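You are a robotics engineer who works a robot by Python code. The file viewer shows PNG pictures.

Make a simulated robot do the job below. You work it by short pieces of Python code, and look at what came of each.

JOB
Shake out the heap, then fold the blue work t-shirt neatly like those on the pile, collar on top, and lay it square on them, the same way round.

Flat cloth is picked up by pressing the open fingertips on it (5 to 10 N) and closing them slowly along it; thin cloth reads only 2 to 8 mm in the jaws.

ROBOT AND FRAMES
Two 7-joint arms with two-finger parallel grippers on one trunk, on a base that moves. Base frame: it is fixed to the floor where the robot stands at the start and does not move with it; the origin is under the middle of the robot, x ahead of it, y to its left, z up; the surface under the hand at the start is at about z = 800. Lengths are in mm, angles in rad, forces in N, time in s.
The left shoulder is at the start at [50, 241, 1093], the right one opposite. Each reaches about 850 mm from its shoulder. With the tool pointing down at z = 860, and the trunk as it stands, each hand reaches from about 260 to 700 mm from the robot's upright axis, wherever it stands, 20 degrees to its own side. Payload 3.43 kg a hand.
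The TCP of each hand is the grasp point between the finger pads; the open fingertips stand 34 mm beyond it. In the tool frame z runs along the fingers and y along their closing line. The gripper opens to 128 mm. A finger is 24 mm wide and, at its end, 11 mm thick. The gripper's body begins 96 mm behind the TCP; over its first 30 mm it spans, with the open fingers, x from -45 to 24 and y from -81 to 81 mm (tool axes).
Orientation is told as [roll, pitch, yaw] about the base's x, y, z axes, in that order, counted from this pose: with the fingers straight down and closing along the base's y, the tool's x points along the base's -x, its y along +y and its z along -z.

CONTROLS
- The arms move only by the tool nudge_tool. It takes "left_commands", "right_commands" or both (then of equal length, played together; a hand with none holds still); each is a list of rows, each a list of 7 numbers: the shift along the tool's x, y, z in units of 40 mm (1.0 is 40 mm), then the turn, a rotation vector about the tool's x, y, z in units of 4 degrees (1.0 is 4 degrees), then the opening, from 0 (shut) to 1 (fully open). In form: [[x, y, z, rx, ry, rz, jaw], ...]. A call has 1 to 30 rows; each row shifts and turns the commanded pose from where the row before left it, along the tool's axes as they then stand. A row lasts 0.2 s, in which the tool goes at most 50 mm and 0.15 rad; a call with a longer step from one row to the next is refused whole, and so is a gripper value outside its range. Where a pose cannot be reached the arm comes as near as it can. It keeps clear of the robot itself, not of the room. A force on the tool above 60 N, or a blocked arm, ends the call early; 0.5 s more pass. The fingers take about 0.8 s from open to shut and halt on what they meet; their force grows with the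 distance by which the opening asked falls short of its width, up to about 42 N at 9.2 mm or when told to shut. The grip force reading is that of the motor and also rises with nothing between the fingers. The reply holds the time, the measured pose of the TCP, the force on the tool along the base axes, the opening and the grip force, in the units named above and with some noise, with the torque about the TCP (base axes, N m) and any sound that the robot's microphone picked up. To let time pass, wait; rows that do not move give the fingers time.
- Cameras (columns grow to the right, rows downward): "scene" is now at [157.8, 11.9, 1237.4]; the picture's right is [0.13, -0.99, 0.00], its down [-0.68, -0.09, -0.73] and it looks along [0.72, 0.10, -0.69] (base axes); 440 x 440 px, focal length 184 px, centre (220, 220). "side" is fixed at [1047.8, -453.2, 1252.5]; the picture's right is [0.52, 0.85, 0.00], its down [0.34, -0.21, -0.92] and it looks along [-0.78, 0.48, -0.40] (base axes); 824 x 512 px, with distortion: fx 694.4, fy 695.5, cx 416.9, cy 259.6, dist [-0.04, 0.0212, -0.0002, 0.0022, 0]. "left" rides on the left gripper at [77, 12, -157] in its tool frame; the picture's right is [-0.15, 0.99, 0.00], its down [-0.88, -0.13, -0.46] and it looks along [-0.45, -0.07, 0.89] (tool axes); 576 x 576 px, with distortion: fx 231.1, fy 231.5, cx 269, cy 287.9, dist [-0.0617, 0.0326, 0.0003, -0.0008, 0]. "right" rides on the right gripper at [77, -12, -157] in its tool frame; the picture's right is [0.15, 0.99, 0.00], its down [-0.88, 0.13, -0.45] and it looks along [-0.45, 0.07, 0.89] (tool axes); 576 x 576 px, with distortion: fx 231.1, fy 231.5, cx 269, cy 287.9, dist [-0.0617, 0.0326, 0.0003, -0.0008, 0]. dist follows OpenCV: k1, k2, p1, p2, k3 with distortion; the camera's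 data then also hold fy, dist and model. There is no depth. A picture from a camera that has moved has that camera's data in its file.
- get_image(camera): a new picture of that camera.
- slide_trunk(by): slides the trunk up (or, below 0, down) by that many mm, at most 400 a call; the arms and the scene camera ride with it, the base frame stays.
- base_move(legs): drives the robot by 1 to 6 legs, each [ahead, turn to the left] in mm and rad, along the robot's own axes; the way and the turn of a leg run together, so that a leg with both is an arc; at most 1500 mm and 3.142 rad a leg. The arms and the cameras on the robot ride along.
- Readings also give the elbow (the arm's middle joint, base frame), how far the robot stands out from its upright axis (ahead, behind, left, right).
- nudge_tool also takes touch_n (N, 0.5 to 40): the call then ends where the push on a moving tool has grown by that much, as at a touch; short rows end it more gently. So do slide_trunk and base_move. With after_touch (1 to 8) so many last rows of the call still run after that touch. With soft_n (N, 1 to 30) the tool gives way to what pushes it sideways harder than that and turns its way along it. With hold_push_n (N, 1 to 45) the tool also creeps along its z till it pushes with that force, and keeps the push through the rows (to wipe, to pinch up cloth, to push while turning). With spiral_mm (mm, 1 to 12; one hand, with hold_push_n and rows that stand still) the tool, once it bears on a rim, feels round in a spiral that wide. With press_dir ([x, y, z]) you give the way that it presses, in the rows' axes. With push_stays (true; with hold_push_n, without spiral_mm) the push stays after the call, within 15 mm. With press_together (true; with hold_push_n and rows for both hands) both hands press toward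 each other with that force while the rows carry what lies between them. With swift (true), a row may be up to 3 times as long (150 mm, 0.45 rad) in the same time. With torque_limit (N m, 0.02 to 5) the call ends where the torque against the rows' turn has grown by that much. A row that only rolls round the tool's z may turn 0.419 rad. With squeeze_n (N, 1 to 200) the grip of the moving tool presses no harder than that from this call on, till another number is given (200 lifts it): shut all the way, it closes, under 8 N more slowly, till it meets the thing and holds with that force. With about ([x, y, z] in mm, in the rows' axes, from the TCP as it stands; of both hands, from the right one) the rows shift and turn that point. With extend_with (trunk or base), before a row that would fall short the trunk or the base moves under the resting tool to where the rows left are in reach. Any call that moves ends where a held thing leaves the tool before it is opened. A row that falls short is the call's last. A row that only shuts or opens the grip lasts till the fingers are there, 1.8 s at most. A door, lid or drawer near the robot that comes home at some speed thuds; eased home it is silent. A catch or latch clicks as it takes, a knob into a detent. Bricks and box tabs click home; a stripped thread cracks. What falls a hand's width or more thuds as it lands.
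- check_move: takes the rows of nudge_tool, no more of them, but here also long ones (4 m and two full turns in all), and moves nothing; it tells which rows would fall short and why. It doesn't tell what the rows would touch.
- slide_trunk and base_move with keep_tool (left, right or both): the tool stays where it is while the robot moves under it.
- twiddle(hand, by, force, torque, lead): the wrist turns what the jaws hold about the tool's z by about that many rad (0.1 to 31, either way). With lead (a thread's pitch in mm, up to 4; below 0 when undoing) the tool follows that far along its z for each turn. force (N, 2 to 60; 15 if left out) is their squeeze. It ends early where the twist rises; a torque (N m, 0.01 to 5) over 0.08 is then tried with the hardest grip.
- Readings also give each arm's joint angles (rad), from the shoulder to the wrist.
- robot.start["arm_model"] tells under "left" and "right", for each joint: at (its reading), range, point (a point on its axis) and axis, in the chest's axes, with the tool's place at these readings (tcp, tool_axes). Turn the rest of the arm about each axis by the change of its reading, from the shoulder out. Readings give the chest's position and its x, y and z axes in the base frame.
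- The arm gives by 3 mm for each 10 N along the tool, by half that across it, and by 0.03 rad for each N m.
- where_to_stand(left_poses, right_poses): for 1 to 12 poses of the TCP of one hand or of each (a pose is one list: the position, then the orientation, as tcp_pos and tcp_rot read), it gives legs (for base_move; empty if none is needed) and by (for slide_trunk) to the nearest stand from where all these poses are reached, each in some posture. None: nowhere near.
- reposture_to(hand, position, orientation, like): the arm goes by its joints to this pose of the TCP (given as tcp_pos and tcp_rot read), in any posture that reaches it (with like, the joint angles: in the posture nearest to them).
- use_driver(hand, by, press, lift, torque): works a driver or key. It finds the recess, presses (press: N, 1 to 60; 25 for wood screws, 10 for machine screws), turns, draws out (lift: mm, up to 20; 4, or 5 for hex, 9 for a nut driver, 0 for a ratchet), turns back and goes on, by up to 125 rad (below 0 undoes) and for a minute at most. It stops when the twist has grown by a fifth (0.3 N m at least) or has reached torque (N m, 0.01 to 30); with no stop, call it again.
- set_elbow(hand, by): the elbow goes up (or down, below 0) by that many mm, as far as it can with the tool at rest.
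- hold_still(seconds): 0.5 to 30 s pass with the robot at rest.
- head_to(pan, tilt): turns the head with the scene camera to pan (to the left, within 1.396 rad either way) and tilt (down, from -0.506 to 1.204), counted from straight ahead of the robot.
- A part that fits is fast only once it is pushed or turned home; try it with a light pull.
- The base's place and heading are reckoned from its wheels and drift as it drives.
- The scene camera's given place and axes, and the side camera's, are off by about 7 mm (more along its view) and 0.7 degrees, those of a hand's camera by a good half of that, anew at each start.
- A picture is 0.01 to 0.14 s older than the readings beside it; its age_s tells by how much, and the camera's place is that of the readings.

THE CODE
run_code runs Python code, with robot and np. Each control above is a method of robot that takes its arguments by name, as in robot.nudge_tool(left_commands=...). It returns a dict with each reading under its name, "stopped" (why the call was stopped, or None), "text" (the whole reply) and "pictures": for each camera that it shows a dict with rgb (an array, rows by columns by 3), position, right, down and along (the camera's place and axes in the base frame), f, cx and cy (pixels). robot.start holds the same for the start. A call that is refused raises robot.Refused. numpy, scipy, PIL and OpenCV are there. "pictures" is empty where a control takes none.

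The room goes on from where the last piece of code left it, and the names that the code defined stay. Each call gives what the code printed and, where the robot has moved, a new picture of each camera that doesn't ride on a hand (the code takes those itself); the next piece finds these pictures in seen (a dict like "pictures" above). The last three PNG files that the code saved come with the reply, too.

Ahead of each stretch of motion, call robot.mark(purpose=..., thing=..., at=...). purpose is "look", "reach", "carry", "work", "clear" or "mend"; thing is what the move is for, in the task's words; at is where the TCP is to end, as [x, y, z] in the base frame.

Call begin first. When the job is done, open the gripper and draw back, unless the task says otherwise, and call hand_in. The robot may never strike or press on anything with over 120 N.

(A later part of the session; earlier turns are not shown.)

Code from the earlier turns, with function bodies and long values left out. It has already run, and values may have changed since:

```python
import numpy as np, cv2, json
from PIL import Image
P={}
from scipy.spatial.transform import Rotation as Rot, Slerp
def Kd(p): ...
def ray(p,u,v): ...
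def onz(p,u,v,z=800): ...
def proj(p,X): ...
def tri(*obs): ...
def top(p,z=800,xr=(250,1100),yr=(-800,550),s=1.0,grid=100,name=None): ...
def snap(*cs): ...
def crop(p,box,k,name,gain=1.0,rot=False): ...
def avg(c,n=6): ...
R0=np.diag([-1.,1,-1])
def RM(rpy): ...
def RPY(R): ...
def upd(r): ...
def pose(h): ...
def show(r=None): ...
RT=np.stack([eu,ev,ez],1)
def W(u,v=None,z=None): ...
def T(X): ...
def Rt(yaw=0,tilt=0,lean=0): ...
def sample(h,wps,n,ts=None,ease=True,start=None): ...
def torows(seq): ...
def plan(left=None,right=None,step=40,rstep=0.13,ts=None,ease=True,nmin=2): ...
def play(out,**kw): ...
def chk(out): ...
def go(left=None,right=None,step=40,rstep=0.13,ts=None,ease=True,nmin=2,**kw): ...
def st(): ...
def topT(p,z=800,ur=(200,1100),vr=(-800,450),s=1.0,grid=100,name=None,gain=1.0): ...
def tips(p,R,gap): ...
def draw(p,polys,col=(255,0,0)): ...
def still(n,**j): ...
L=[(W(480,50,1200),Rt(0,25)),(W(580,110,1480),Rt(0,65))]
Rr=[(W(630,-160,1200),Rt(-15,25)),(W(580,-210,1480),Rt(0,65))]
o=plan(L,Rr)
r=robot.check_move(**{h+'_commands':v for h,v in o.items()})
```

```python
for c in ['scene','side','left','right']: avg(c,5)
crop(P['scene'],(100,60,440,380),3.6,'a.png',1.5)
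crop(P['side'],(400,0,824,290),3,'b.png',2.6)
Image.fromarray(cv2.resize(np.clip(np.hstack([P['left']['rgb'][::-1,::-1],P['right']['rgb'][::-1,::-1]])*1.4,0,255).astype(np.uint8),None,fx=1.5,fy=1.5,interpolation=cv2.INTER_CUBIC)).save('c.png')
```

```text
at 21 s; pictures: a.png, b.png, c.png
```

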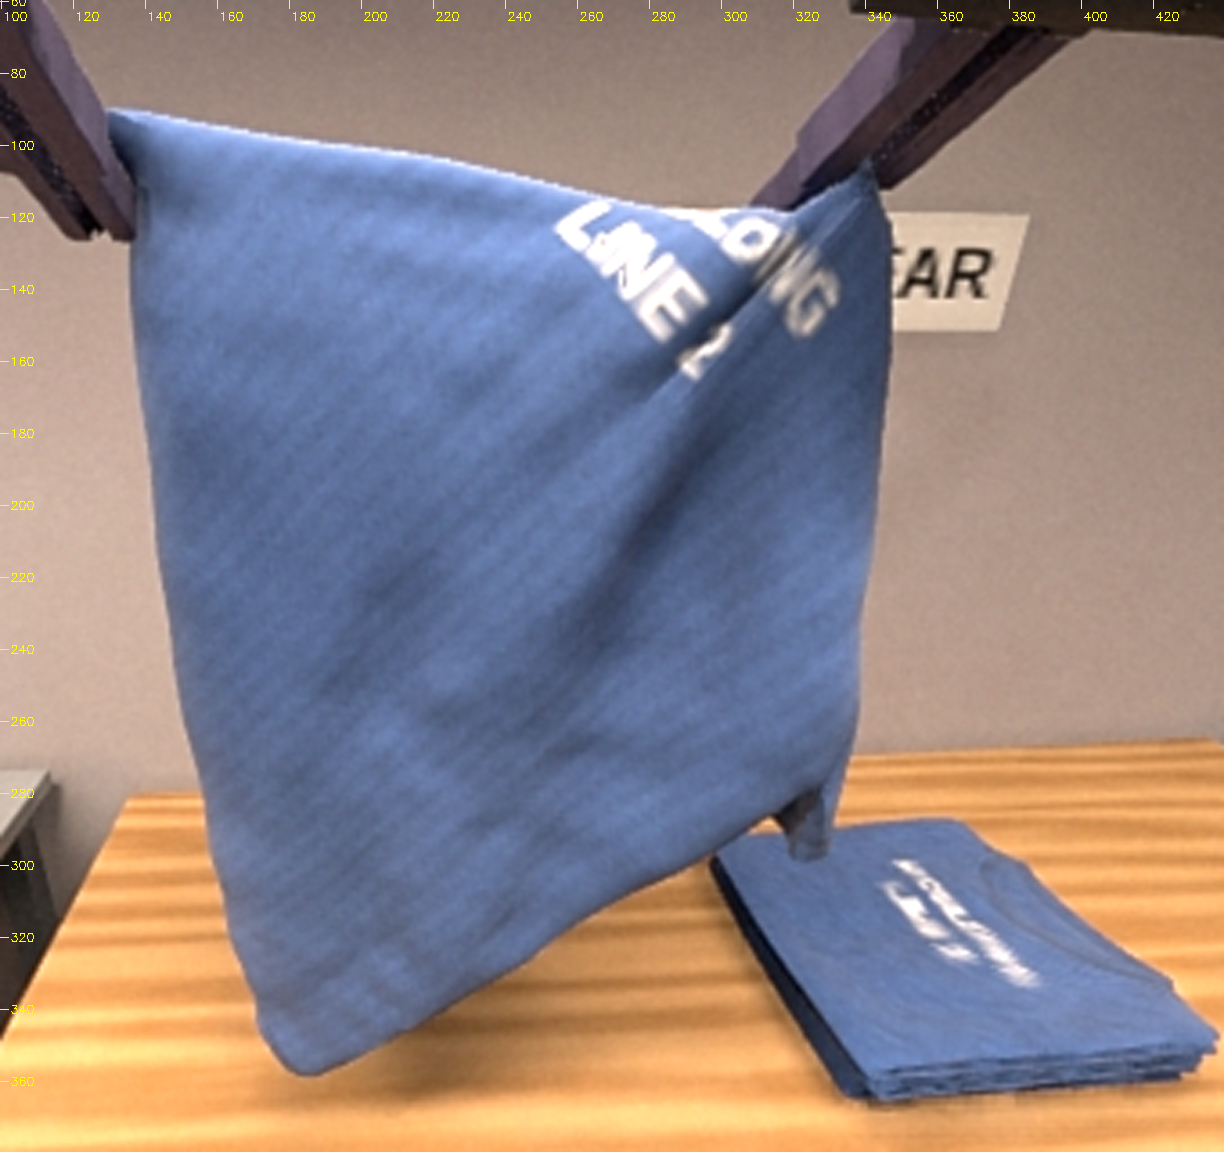

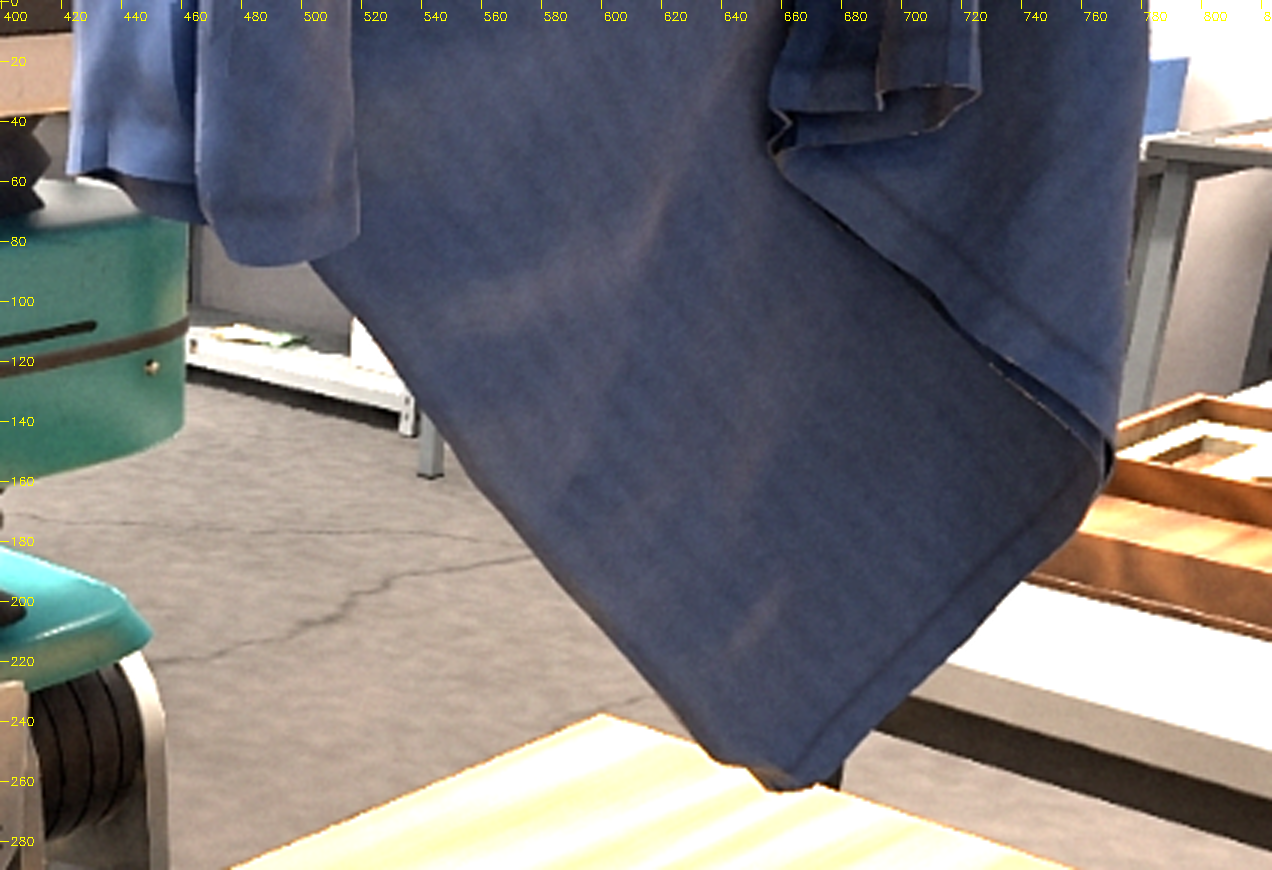

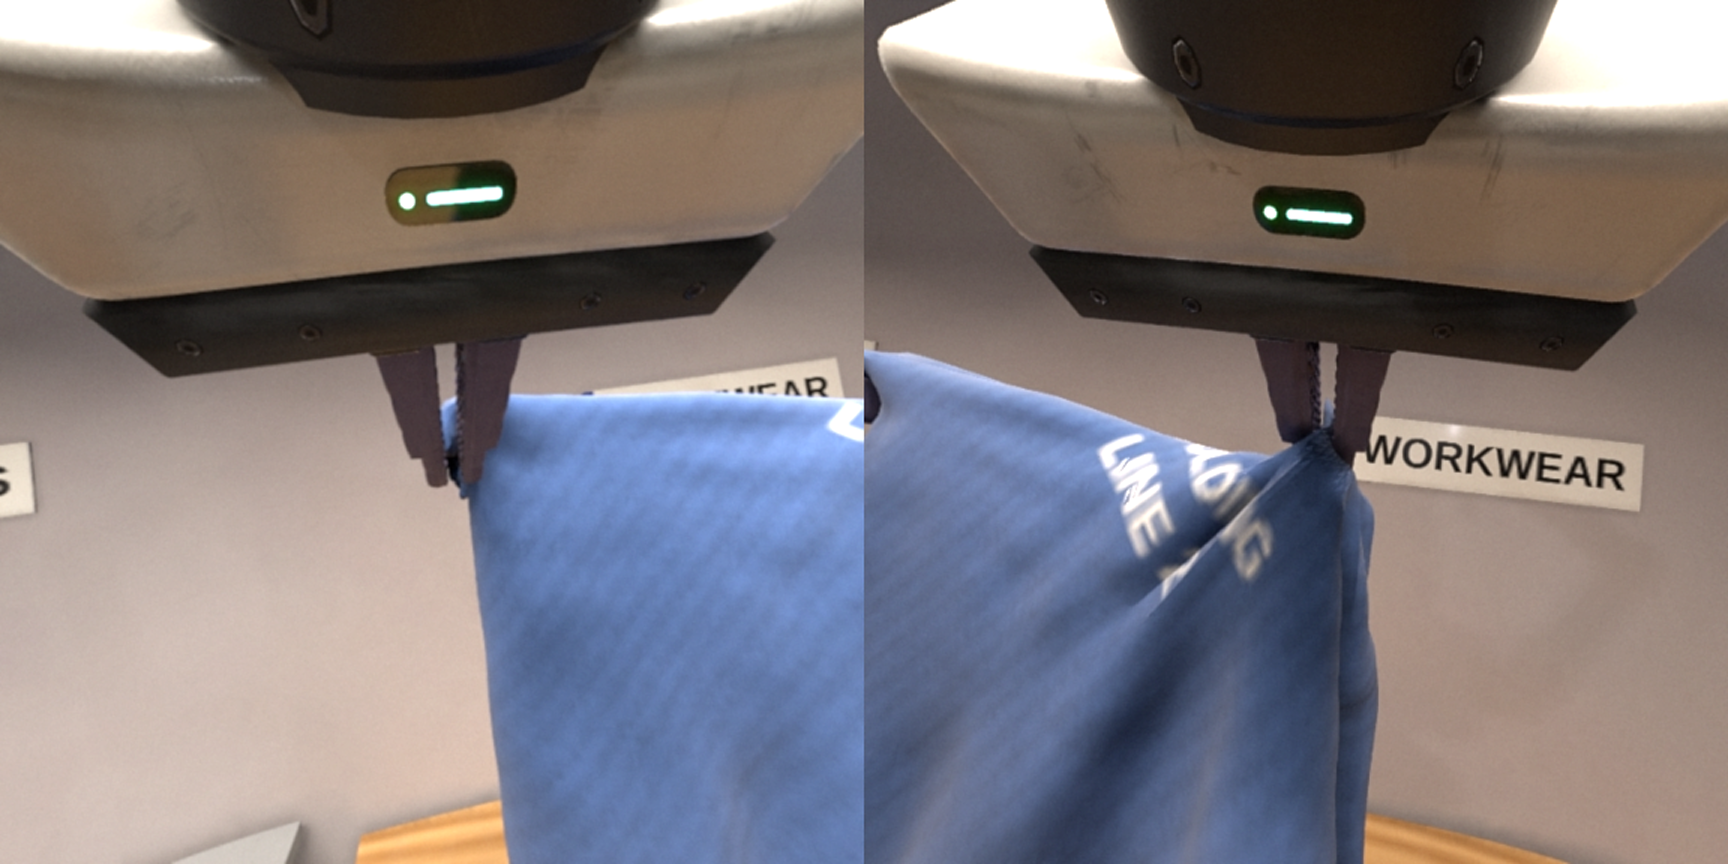

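```python
P1={k:dict(v) for k,v in P.items()}
crop(P['scene'],(285,275,440,375),9,'a.png',1.5)
p=P['scene']
for z in (800,835,845):
    print(z,[T(onz(p,u,v,z)).round(0)[:2].tolist() for u,v in ((336,364.5),(297,300),(428,358),(340,356.5),(299,294),(366,287.5),(438,348))])
topT(p,z=840,ur=(520,980),vr=(-820,-330),s=2.2,grid=50,name='b.png',gain=1.4)
X,e=tri((P['scene'],184,358.5),(P['side'],660,263));print('low',T(X),e)
X,e=tri((P['scene'],325,298),(P['side'],490,88));print('sleeve',T(X),e)
for h in ('left','right'):
    pp,R=pose(h); print(h,proj(p,pp+R[:,2]*34))
def onu(p,u,v,U):
    r=RT.T@ray(p,u,v);o=T(p['position']); return o+r*(U-o[0])/r[0]
for uv in ((135,92),(340,110),(184,358),(314,286),(171,340)): print(uv,onu(p,*uv,590).round(0))
for uv in ((725,28),(657,50),(770,155),(660,263),(503,87)): print(uv,onu(P['side'],*uv,600).round(0),onu(P['side'],*uv,630).round(0))
```

```text
800 [[603.0, -406.0], [866.0, -414.0], [594.0, -709.0], [624.0, -435.0], [901.0, -441.0], [912.0, -784.0], [619.0, -779.0]]
835 [[583.0, -383.0], [832.0, -391.0], [574.0, -669.0], [603.0, -411.0], [864.0, -416.0], [875.0, -740.0], [598.0, -735.0]]
845 [[577.0, -377.0], [822.0, -385.0], [569.0, -658.0], [597.0, -404.0], [854.0, -410.0], [864.0, -728.0], [593.0, -723.0]]
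low [587.57735868  50.38408883 928.61839443] [8.952015709074185, 8.95201570907409]
sleeve [ 540.7557424  -224.45718665 1151.22903263] [27.706481480981054, 27.706481480980976]
left [[124.44249377 116.02122409]]
right [[311.81045498 118.60911378]]
(135, 92) [ 590.   79. 1495.]
(340, 110) [ 590. -247. 1478.]
(184, 358) [590.  47. 914.]
(314, 286) [ 590. -268. 1117.]
(171, 340) [590.  73. 982.]
(725, 28) [ 600.  105. 1187.] [ 630.   43. 1192.]
(657, 50) [ 600.  -23. 1174.] [ 630.  -74. 1181.]
(770, 155) [ 600.  288. 1020.] [ 630.  210. 1040.]
(660, 263) [600.  43. 939.] [630. -14. 966.]
(503, 87) [ 600. -234. 1163.] [ 630. -268. 1171.]
at 21 s; pictures: a.png, b.png
```

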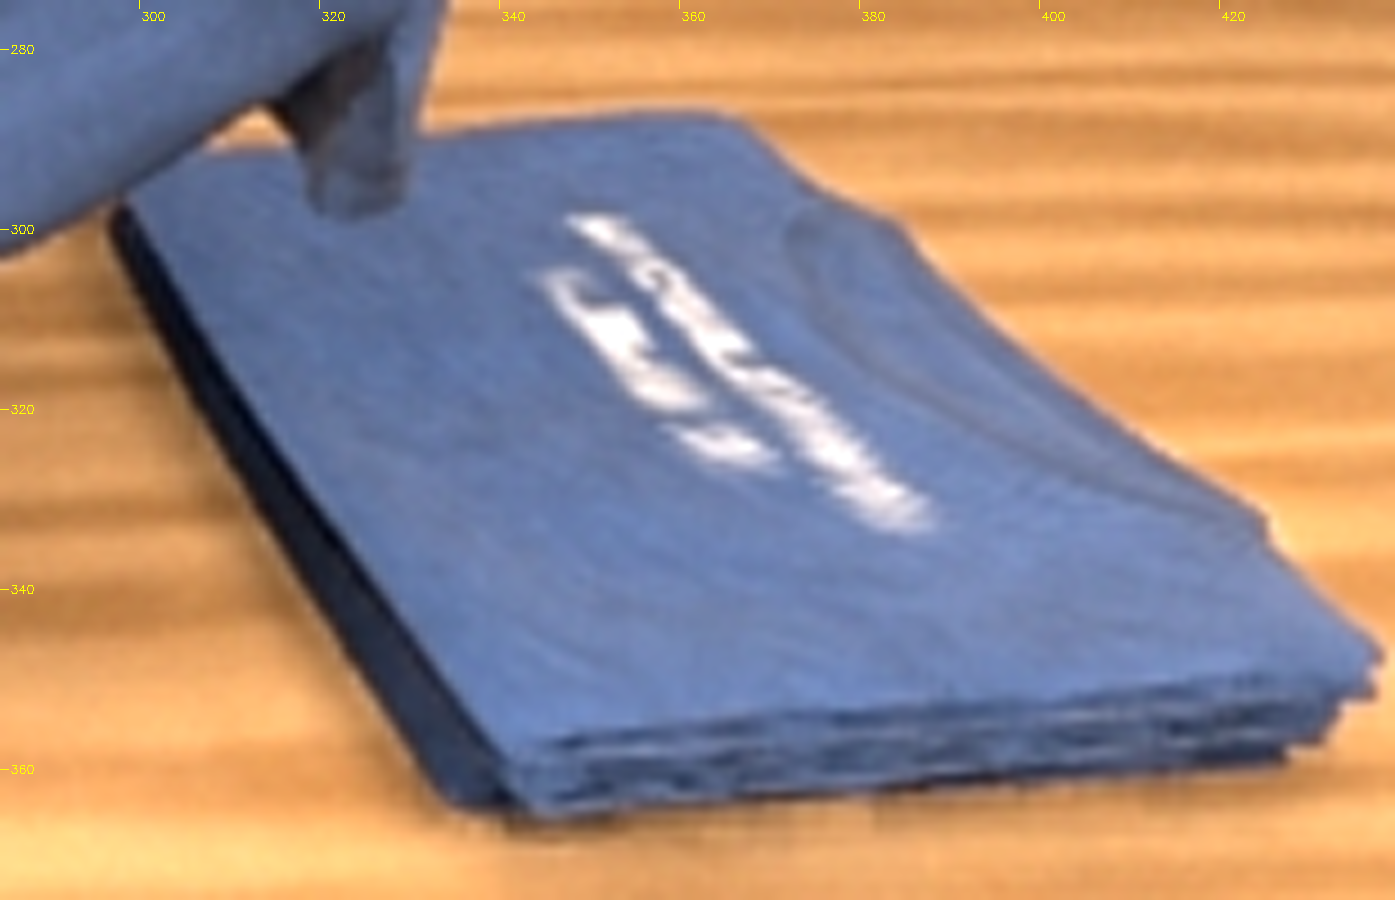

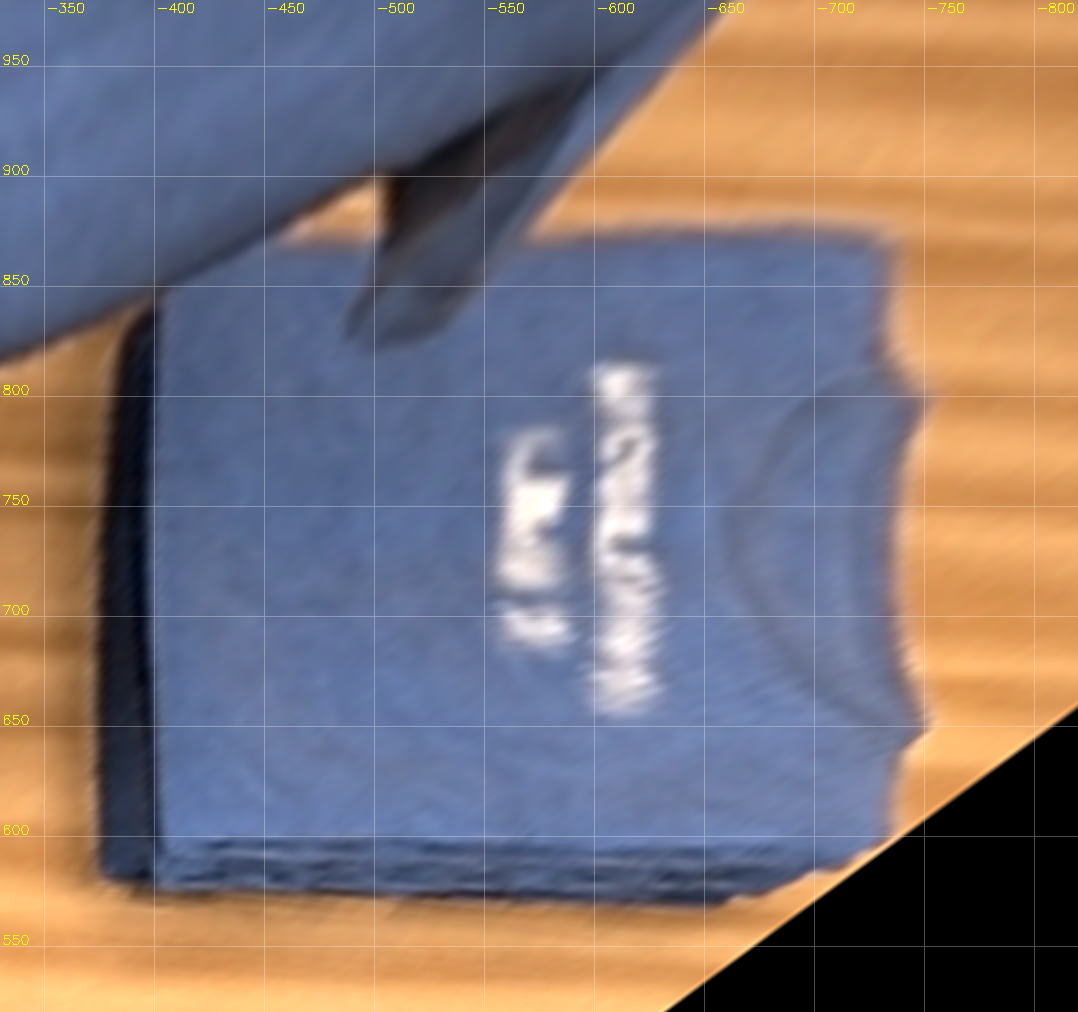

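```python
robot.mark(purpose='work',thing='shake out the heap: let it hang from the collar',at=W(480,260,1330).tolist())
go([(W(575,70,1400),Rt(0,45),0)],[(W(560,-120,1480),Rt(0,45),0)],step=35)
go([(W(572,75,1400),Rt(0,45),0.4),(W(490,250,1380),Rt(-30,55),0.7)],None,ts=[1,2.5],nmin=9)
upd(robot.hold_still(seconds=1.0)); st()
for c in ['scene','side','left','right']: avg(c,3)
crop(P['scene'],(120,40,400,420),3,'a.png',1.5)
crop(P['side'],(400,0,824,330),3,'b.png',2.6)
Image.fromarray(cv2.resize(np.clip(np.hstack([P['left']['rgb'][::-1,::-1],P['right']['rgb'][::-1,::-1]])*1.4,0,255).astype(np.uint8),None,fx=1.5,fy=1.5,interpolation=cv2.INTER_CUBIC)).save('c.png')
```

```text
left uvz [ 491.1  250.1 1379.2] dir [ 0.71 -0.41 -0.57] close [ 0.5   0.87 -0.01] F [-0.7 -3.5  3.4] gap 88.8 gf 0.2 q [2.522, 1.297, -1.525, 2.014, -1.183, 1.377, -2.759]
right uvz [ 561.3 -122.6 1477.2] dir [ 0.7  -0.01 -0.71] close [-0.    1.   -0.01] F [ 0.9 -0.7 -0.3] gap 7.6 gf 38.8 q [2.625, 0.403, -1.623, 1.333, -1.347, 1.693, -2.21]
t 27.1 base [90.8, 11.7, 0.186] chest [89.1, 8.7, 1228.1] stopped None
at 31 s; pictures: scene, side, a.png, b.png, c.png
```

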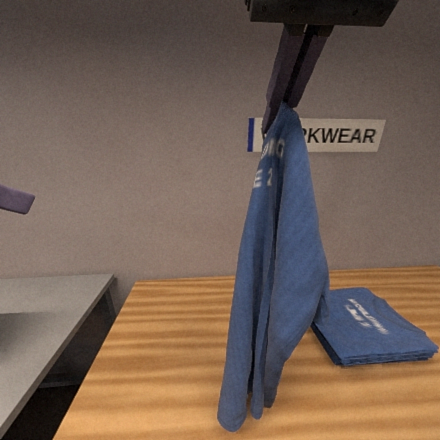

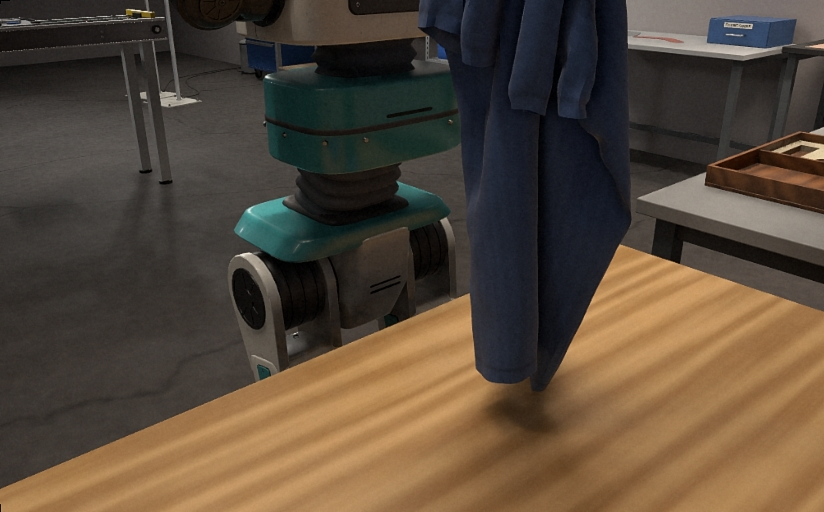

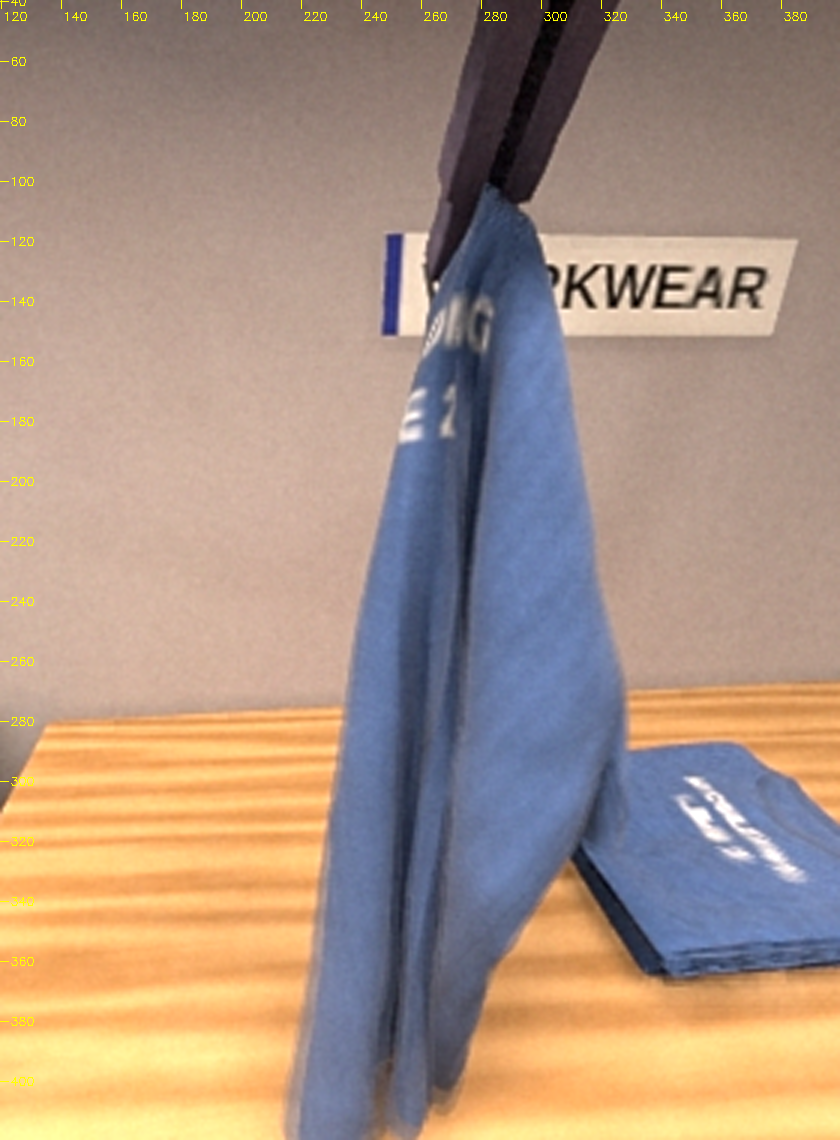

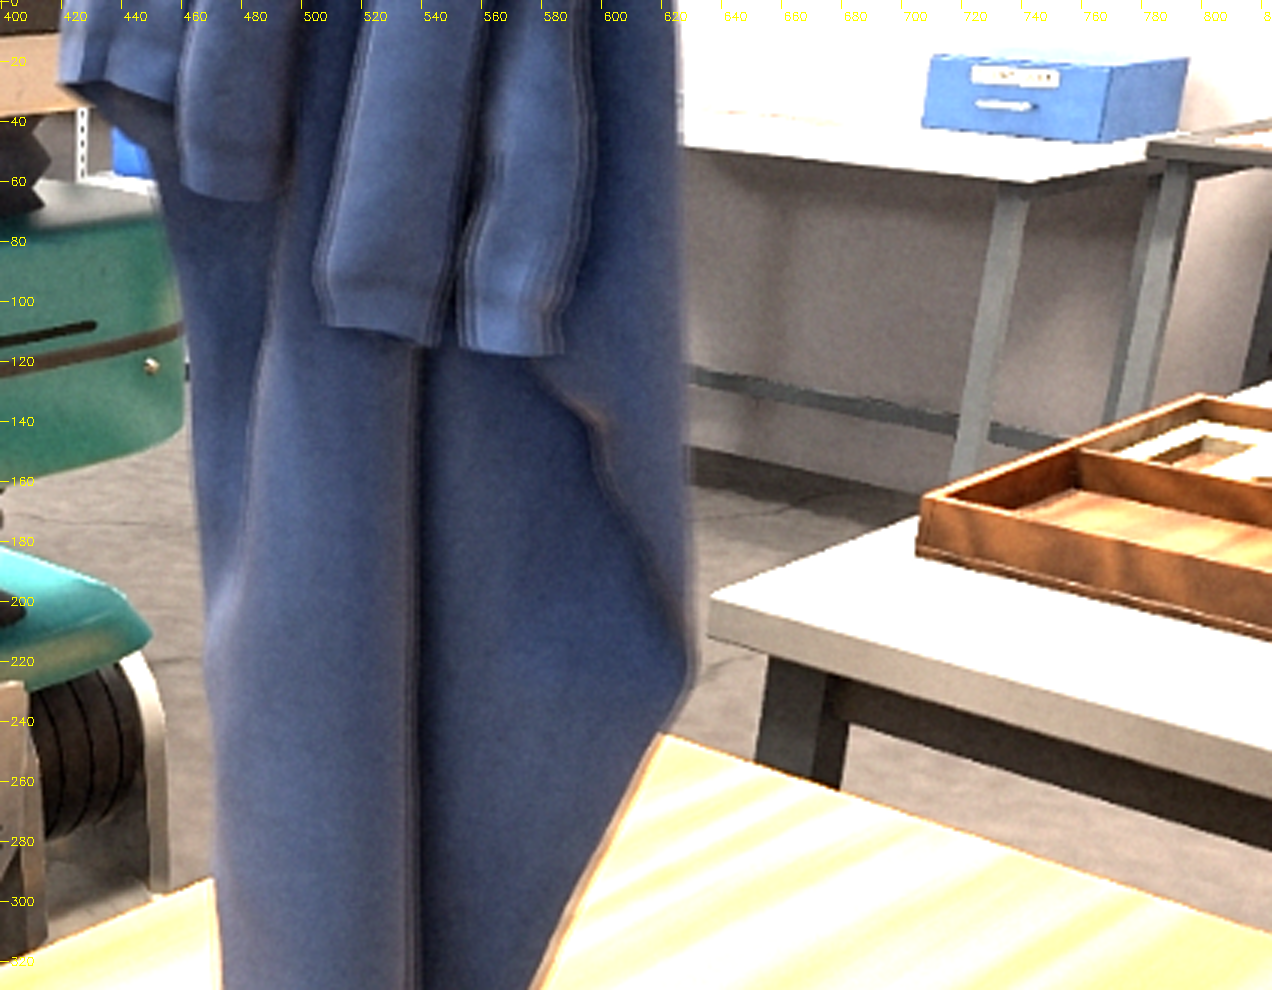

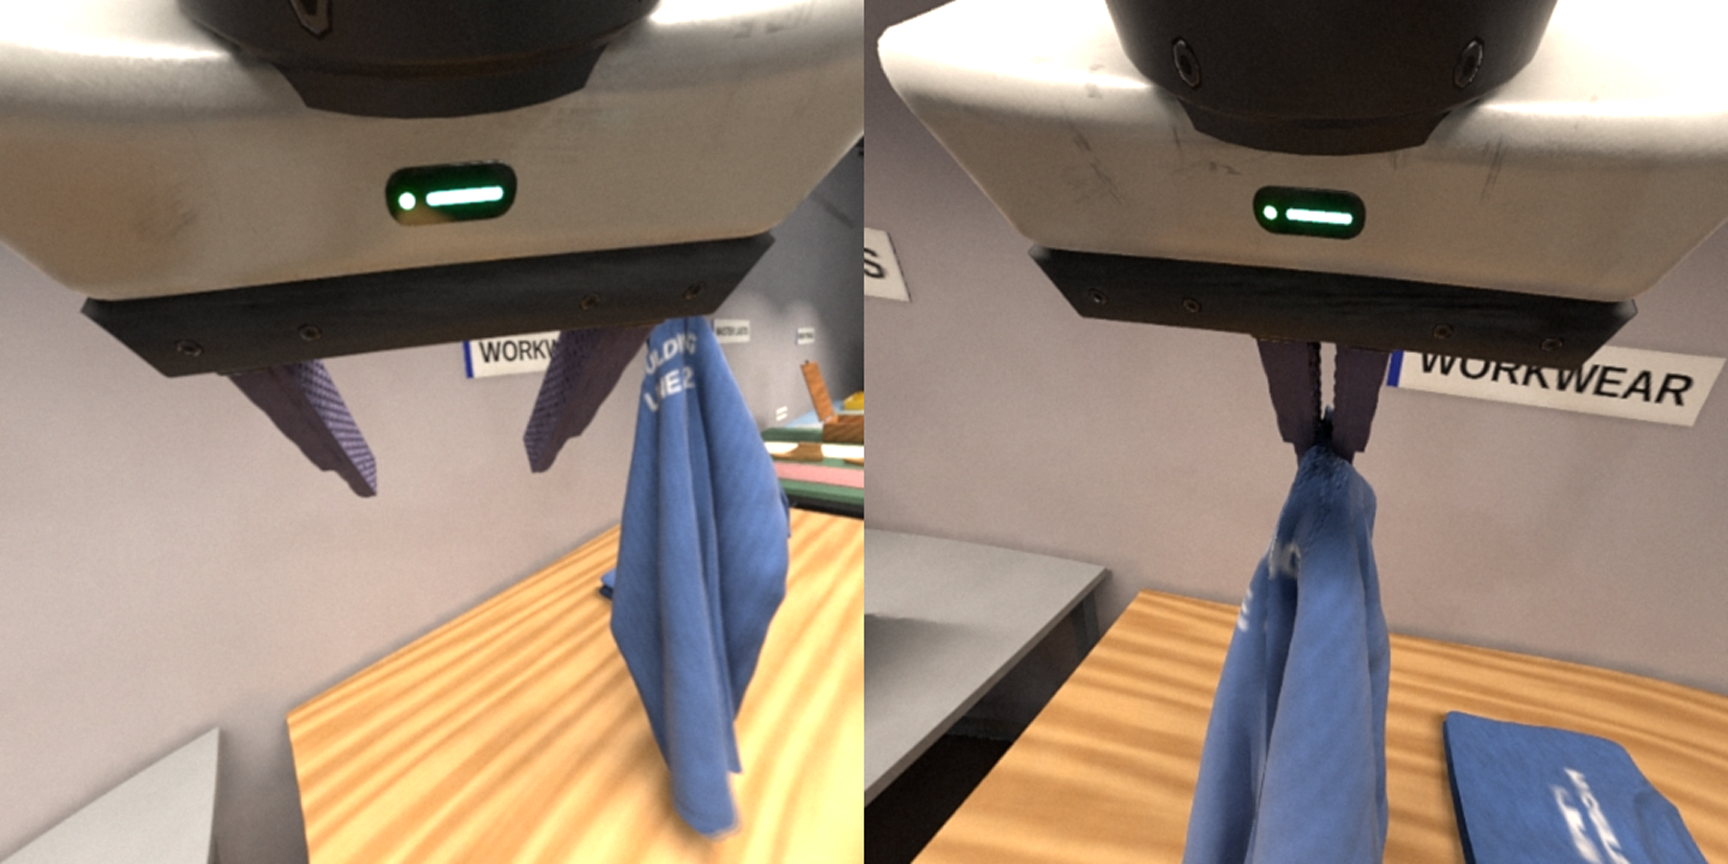

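```python
def Rd(d,c):
    z=np.array(d,float); z/=np.linalg.norm(z); y=np.array(c,float); y-=z*(y@z); y/=np.linalg.norm(y)
    return RT@np.stack([np.cross(y,z),y,z],1)
def Rl(yaw,az,tilt):
    "tool down with given yaw, then tipped by tilt so that fingers swing toward azimuth az (table frame, deg)"
    a=np.radians(az); ax=np.array([np.sin(a),-np.cos(a),0])
    return RT@Rot.from_rotvec(ax*np.radians(tilt)).as_matrix()@Rot.from_euler('z',yaw,degrees=True).as_matrix()@R0
print(RT.T@Rl(0,0,30)[:,2],RT.T@Rl(-180,90,30)[:,2])
Rr=[(W(555,-135,1475),Rl(-60,0,32),0),(W(555,-145,1470),Rl(-120,5,25),0),(W(555,-150,1468),Rl(-180,10,25),0)]
L=[(W(475,200,1350),Rt(-40,58),0.6),(W(460,140,1310),Rt(-48,62),0.6),(W(455,70,1270),Rt(-55,65),0.6)]
o=plan(L,Rr,rstep=0.14); r=chk(o)
```

```text
[ 5.00000000e-01 -7.63659193e-18 -8.66025404e-01] [ 3.79405728e-17  5.00000000e-01 -8.66025404e-01]
26 rows: every row is in reach
at 31 s; pictures: scene, side
```

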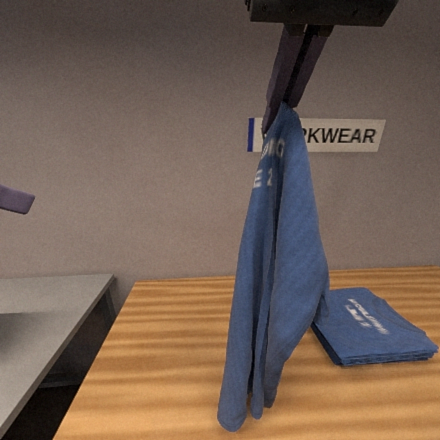

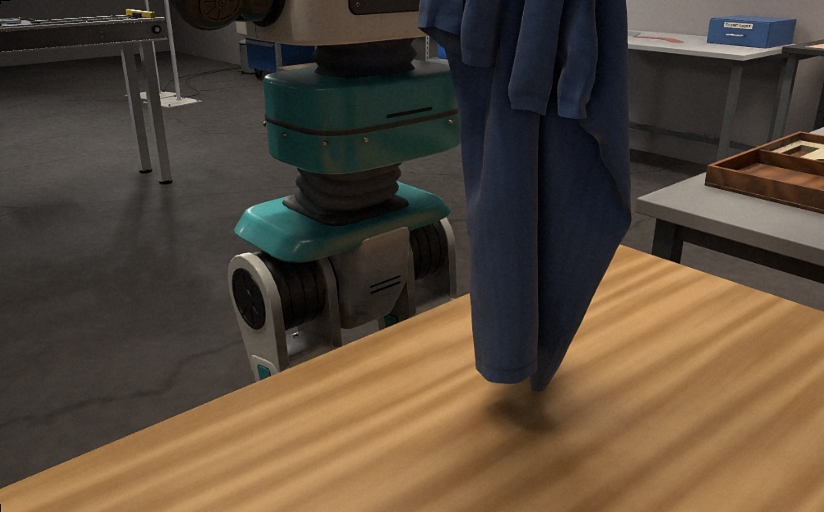

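```python
robot.mark(purpose='reach',thing='shoulder of the t-shirt',at=W(470,70,1270).tolist())
play(o); upd(robot.hold_still(seconds=1.5)); st()
def views(sc=(140,40,420,420),sd=(380,0,760,400),lg=1.4):
    snap()
    crop(P['scene'],sc,3,'a.png',1.5)
    crop(P['side'],sd,2.5,'b.png',2.4)
    Image.fromarray(cv2.resize(np.clip(np.hstack([P['left']['rgb'][::-1,::-1],P['right']['rgb'][::-1,::-1]])*lg,0,255).astype(np.uint8),None,fx=1.5,fy=1.5,interpolation=cv2.INTER_CUBIC)).save('c.png')
views()
```

```text
left uvz [ 454.    71.  1269.7] dir [ 0.52 -0.74 -0.42] close [0.82 0.57 0.  ] F [-0.9 -0.5  1.4] gap 76.9 gf 0.0 q [2.293, 1.232, -1.669, 2.464, -1.408, 0.681, -2.655]
right uvz [ 555.1 -149.5 1468.4] dir [ 0.41  0.07 -0.91] close [ 0.01 -1.   -0.07] F [ 2.  -0.3 -2.8] gap 7.3 gf 39.3 q [2.704, 0.297, -1.95, 0.956, -0.885, 1.805, 0.656]
t 38.5 base [90.8, 11.7, 0.186] chest [89.1, 8.7, 1227.9] stopped None
at 40 s; pictures: scene, side, a.png, b.png, c.png
```

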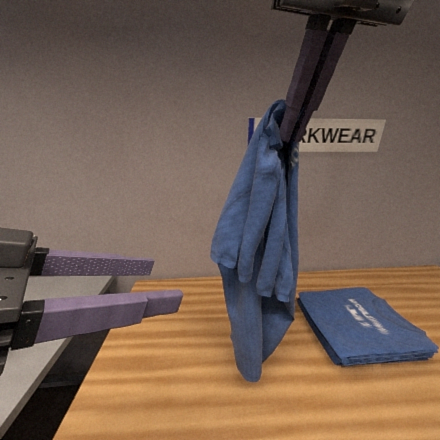

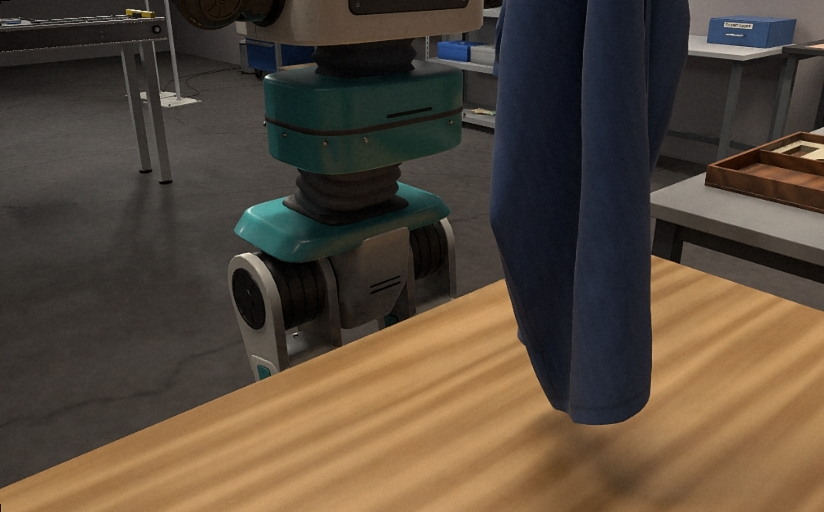

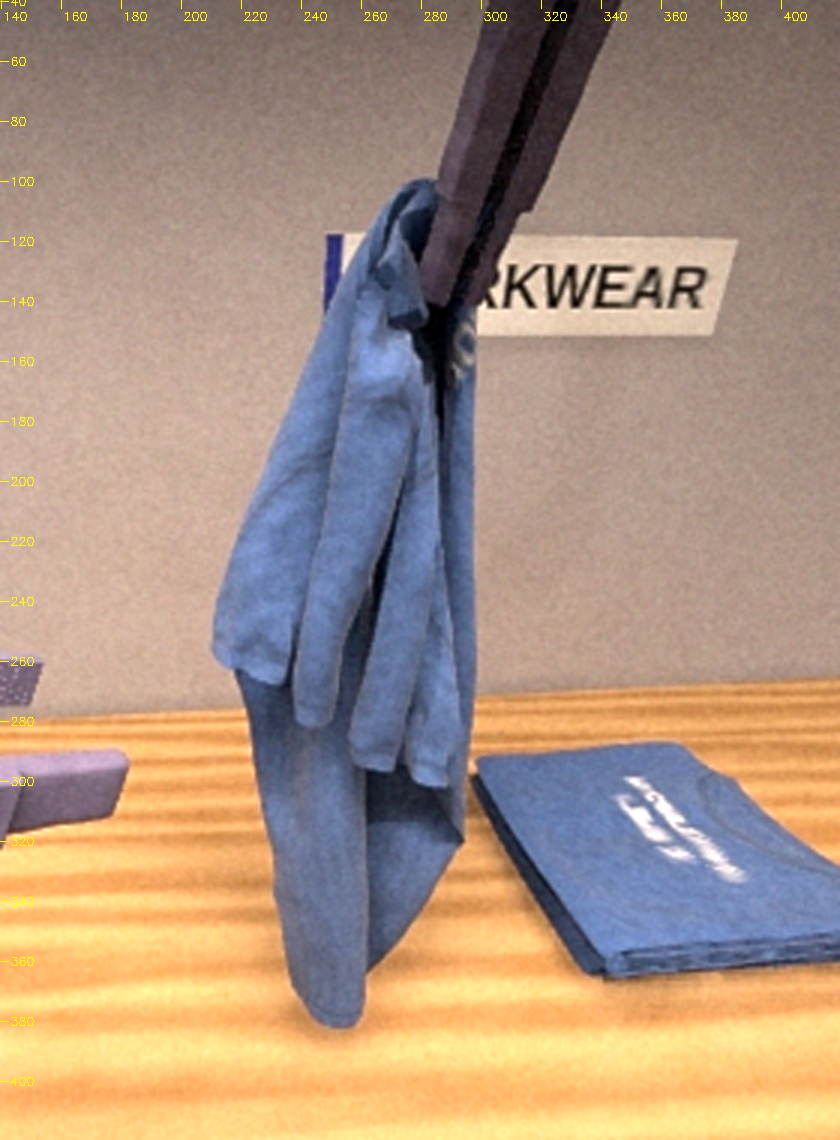

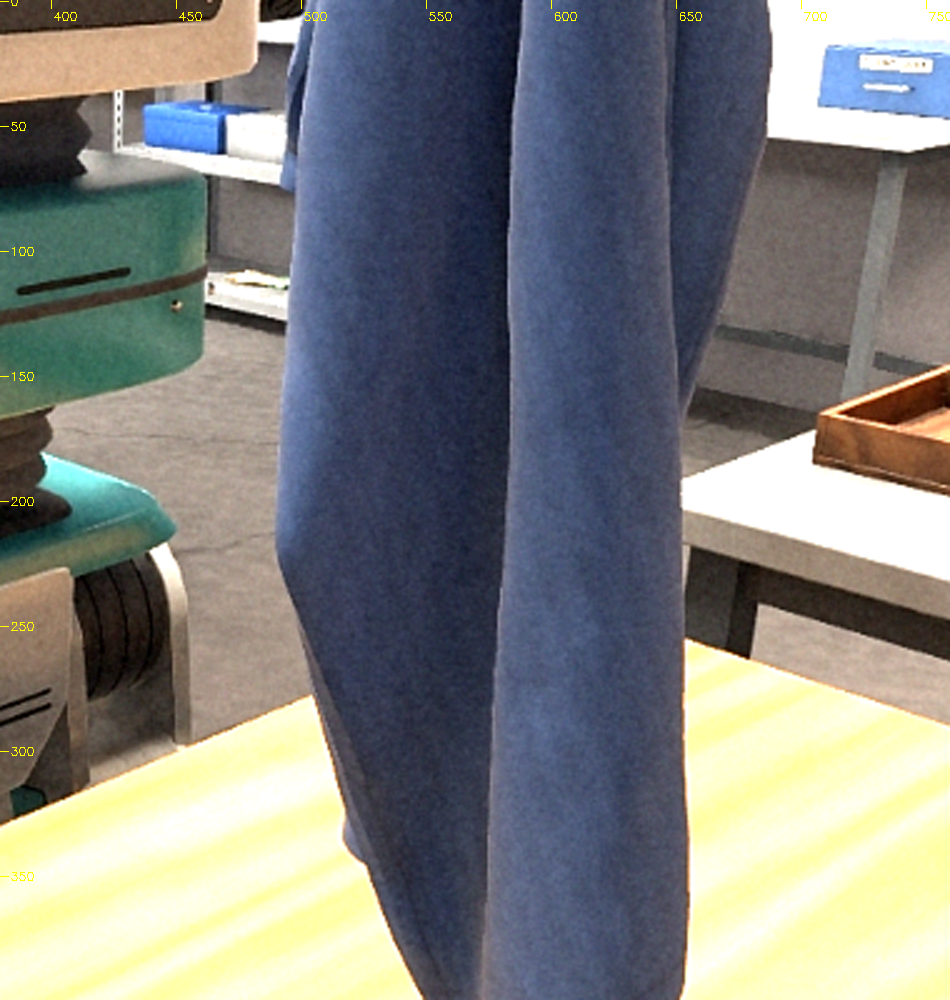

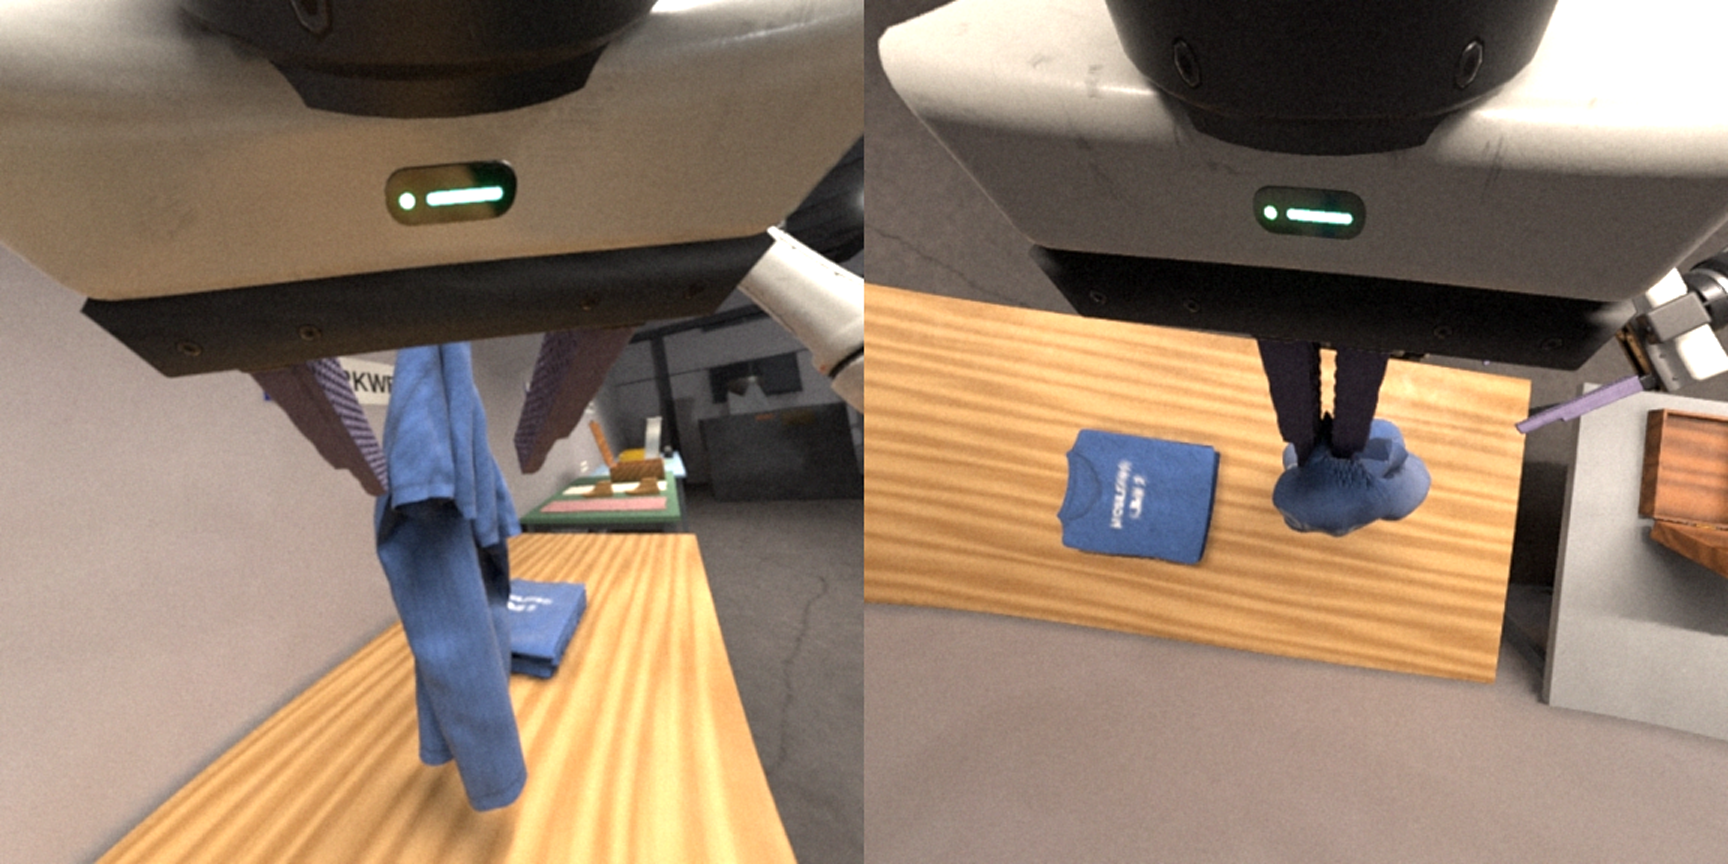

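```python
for c in ['scene','left','right']: avg(c,5)
P2={k:dict(v) for k,v in P.items()}
topT(P['right'],z=840,ur=(520,980),vr=(-820,-330),s=2.2,grid=50,name='c.png',gain=1.2)
crop(P['scene'],(195,90,315,320),6,'a.png',1.7)
crop(P['left'],(215,195,345,360),8,'b.png',1.3)
```

```text
at 40 s; pictures: c.png, a.png, b.png
```

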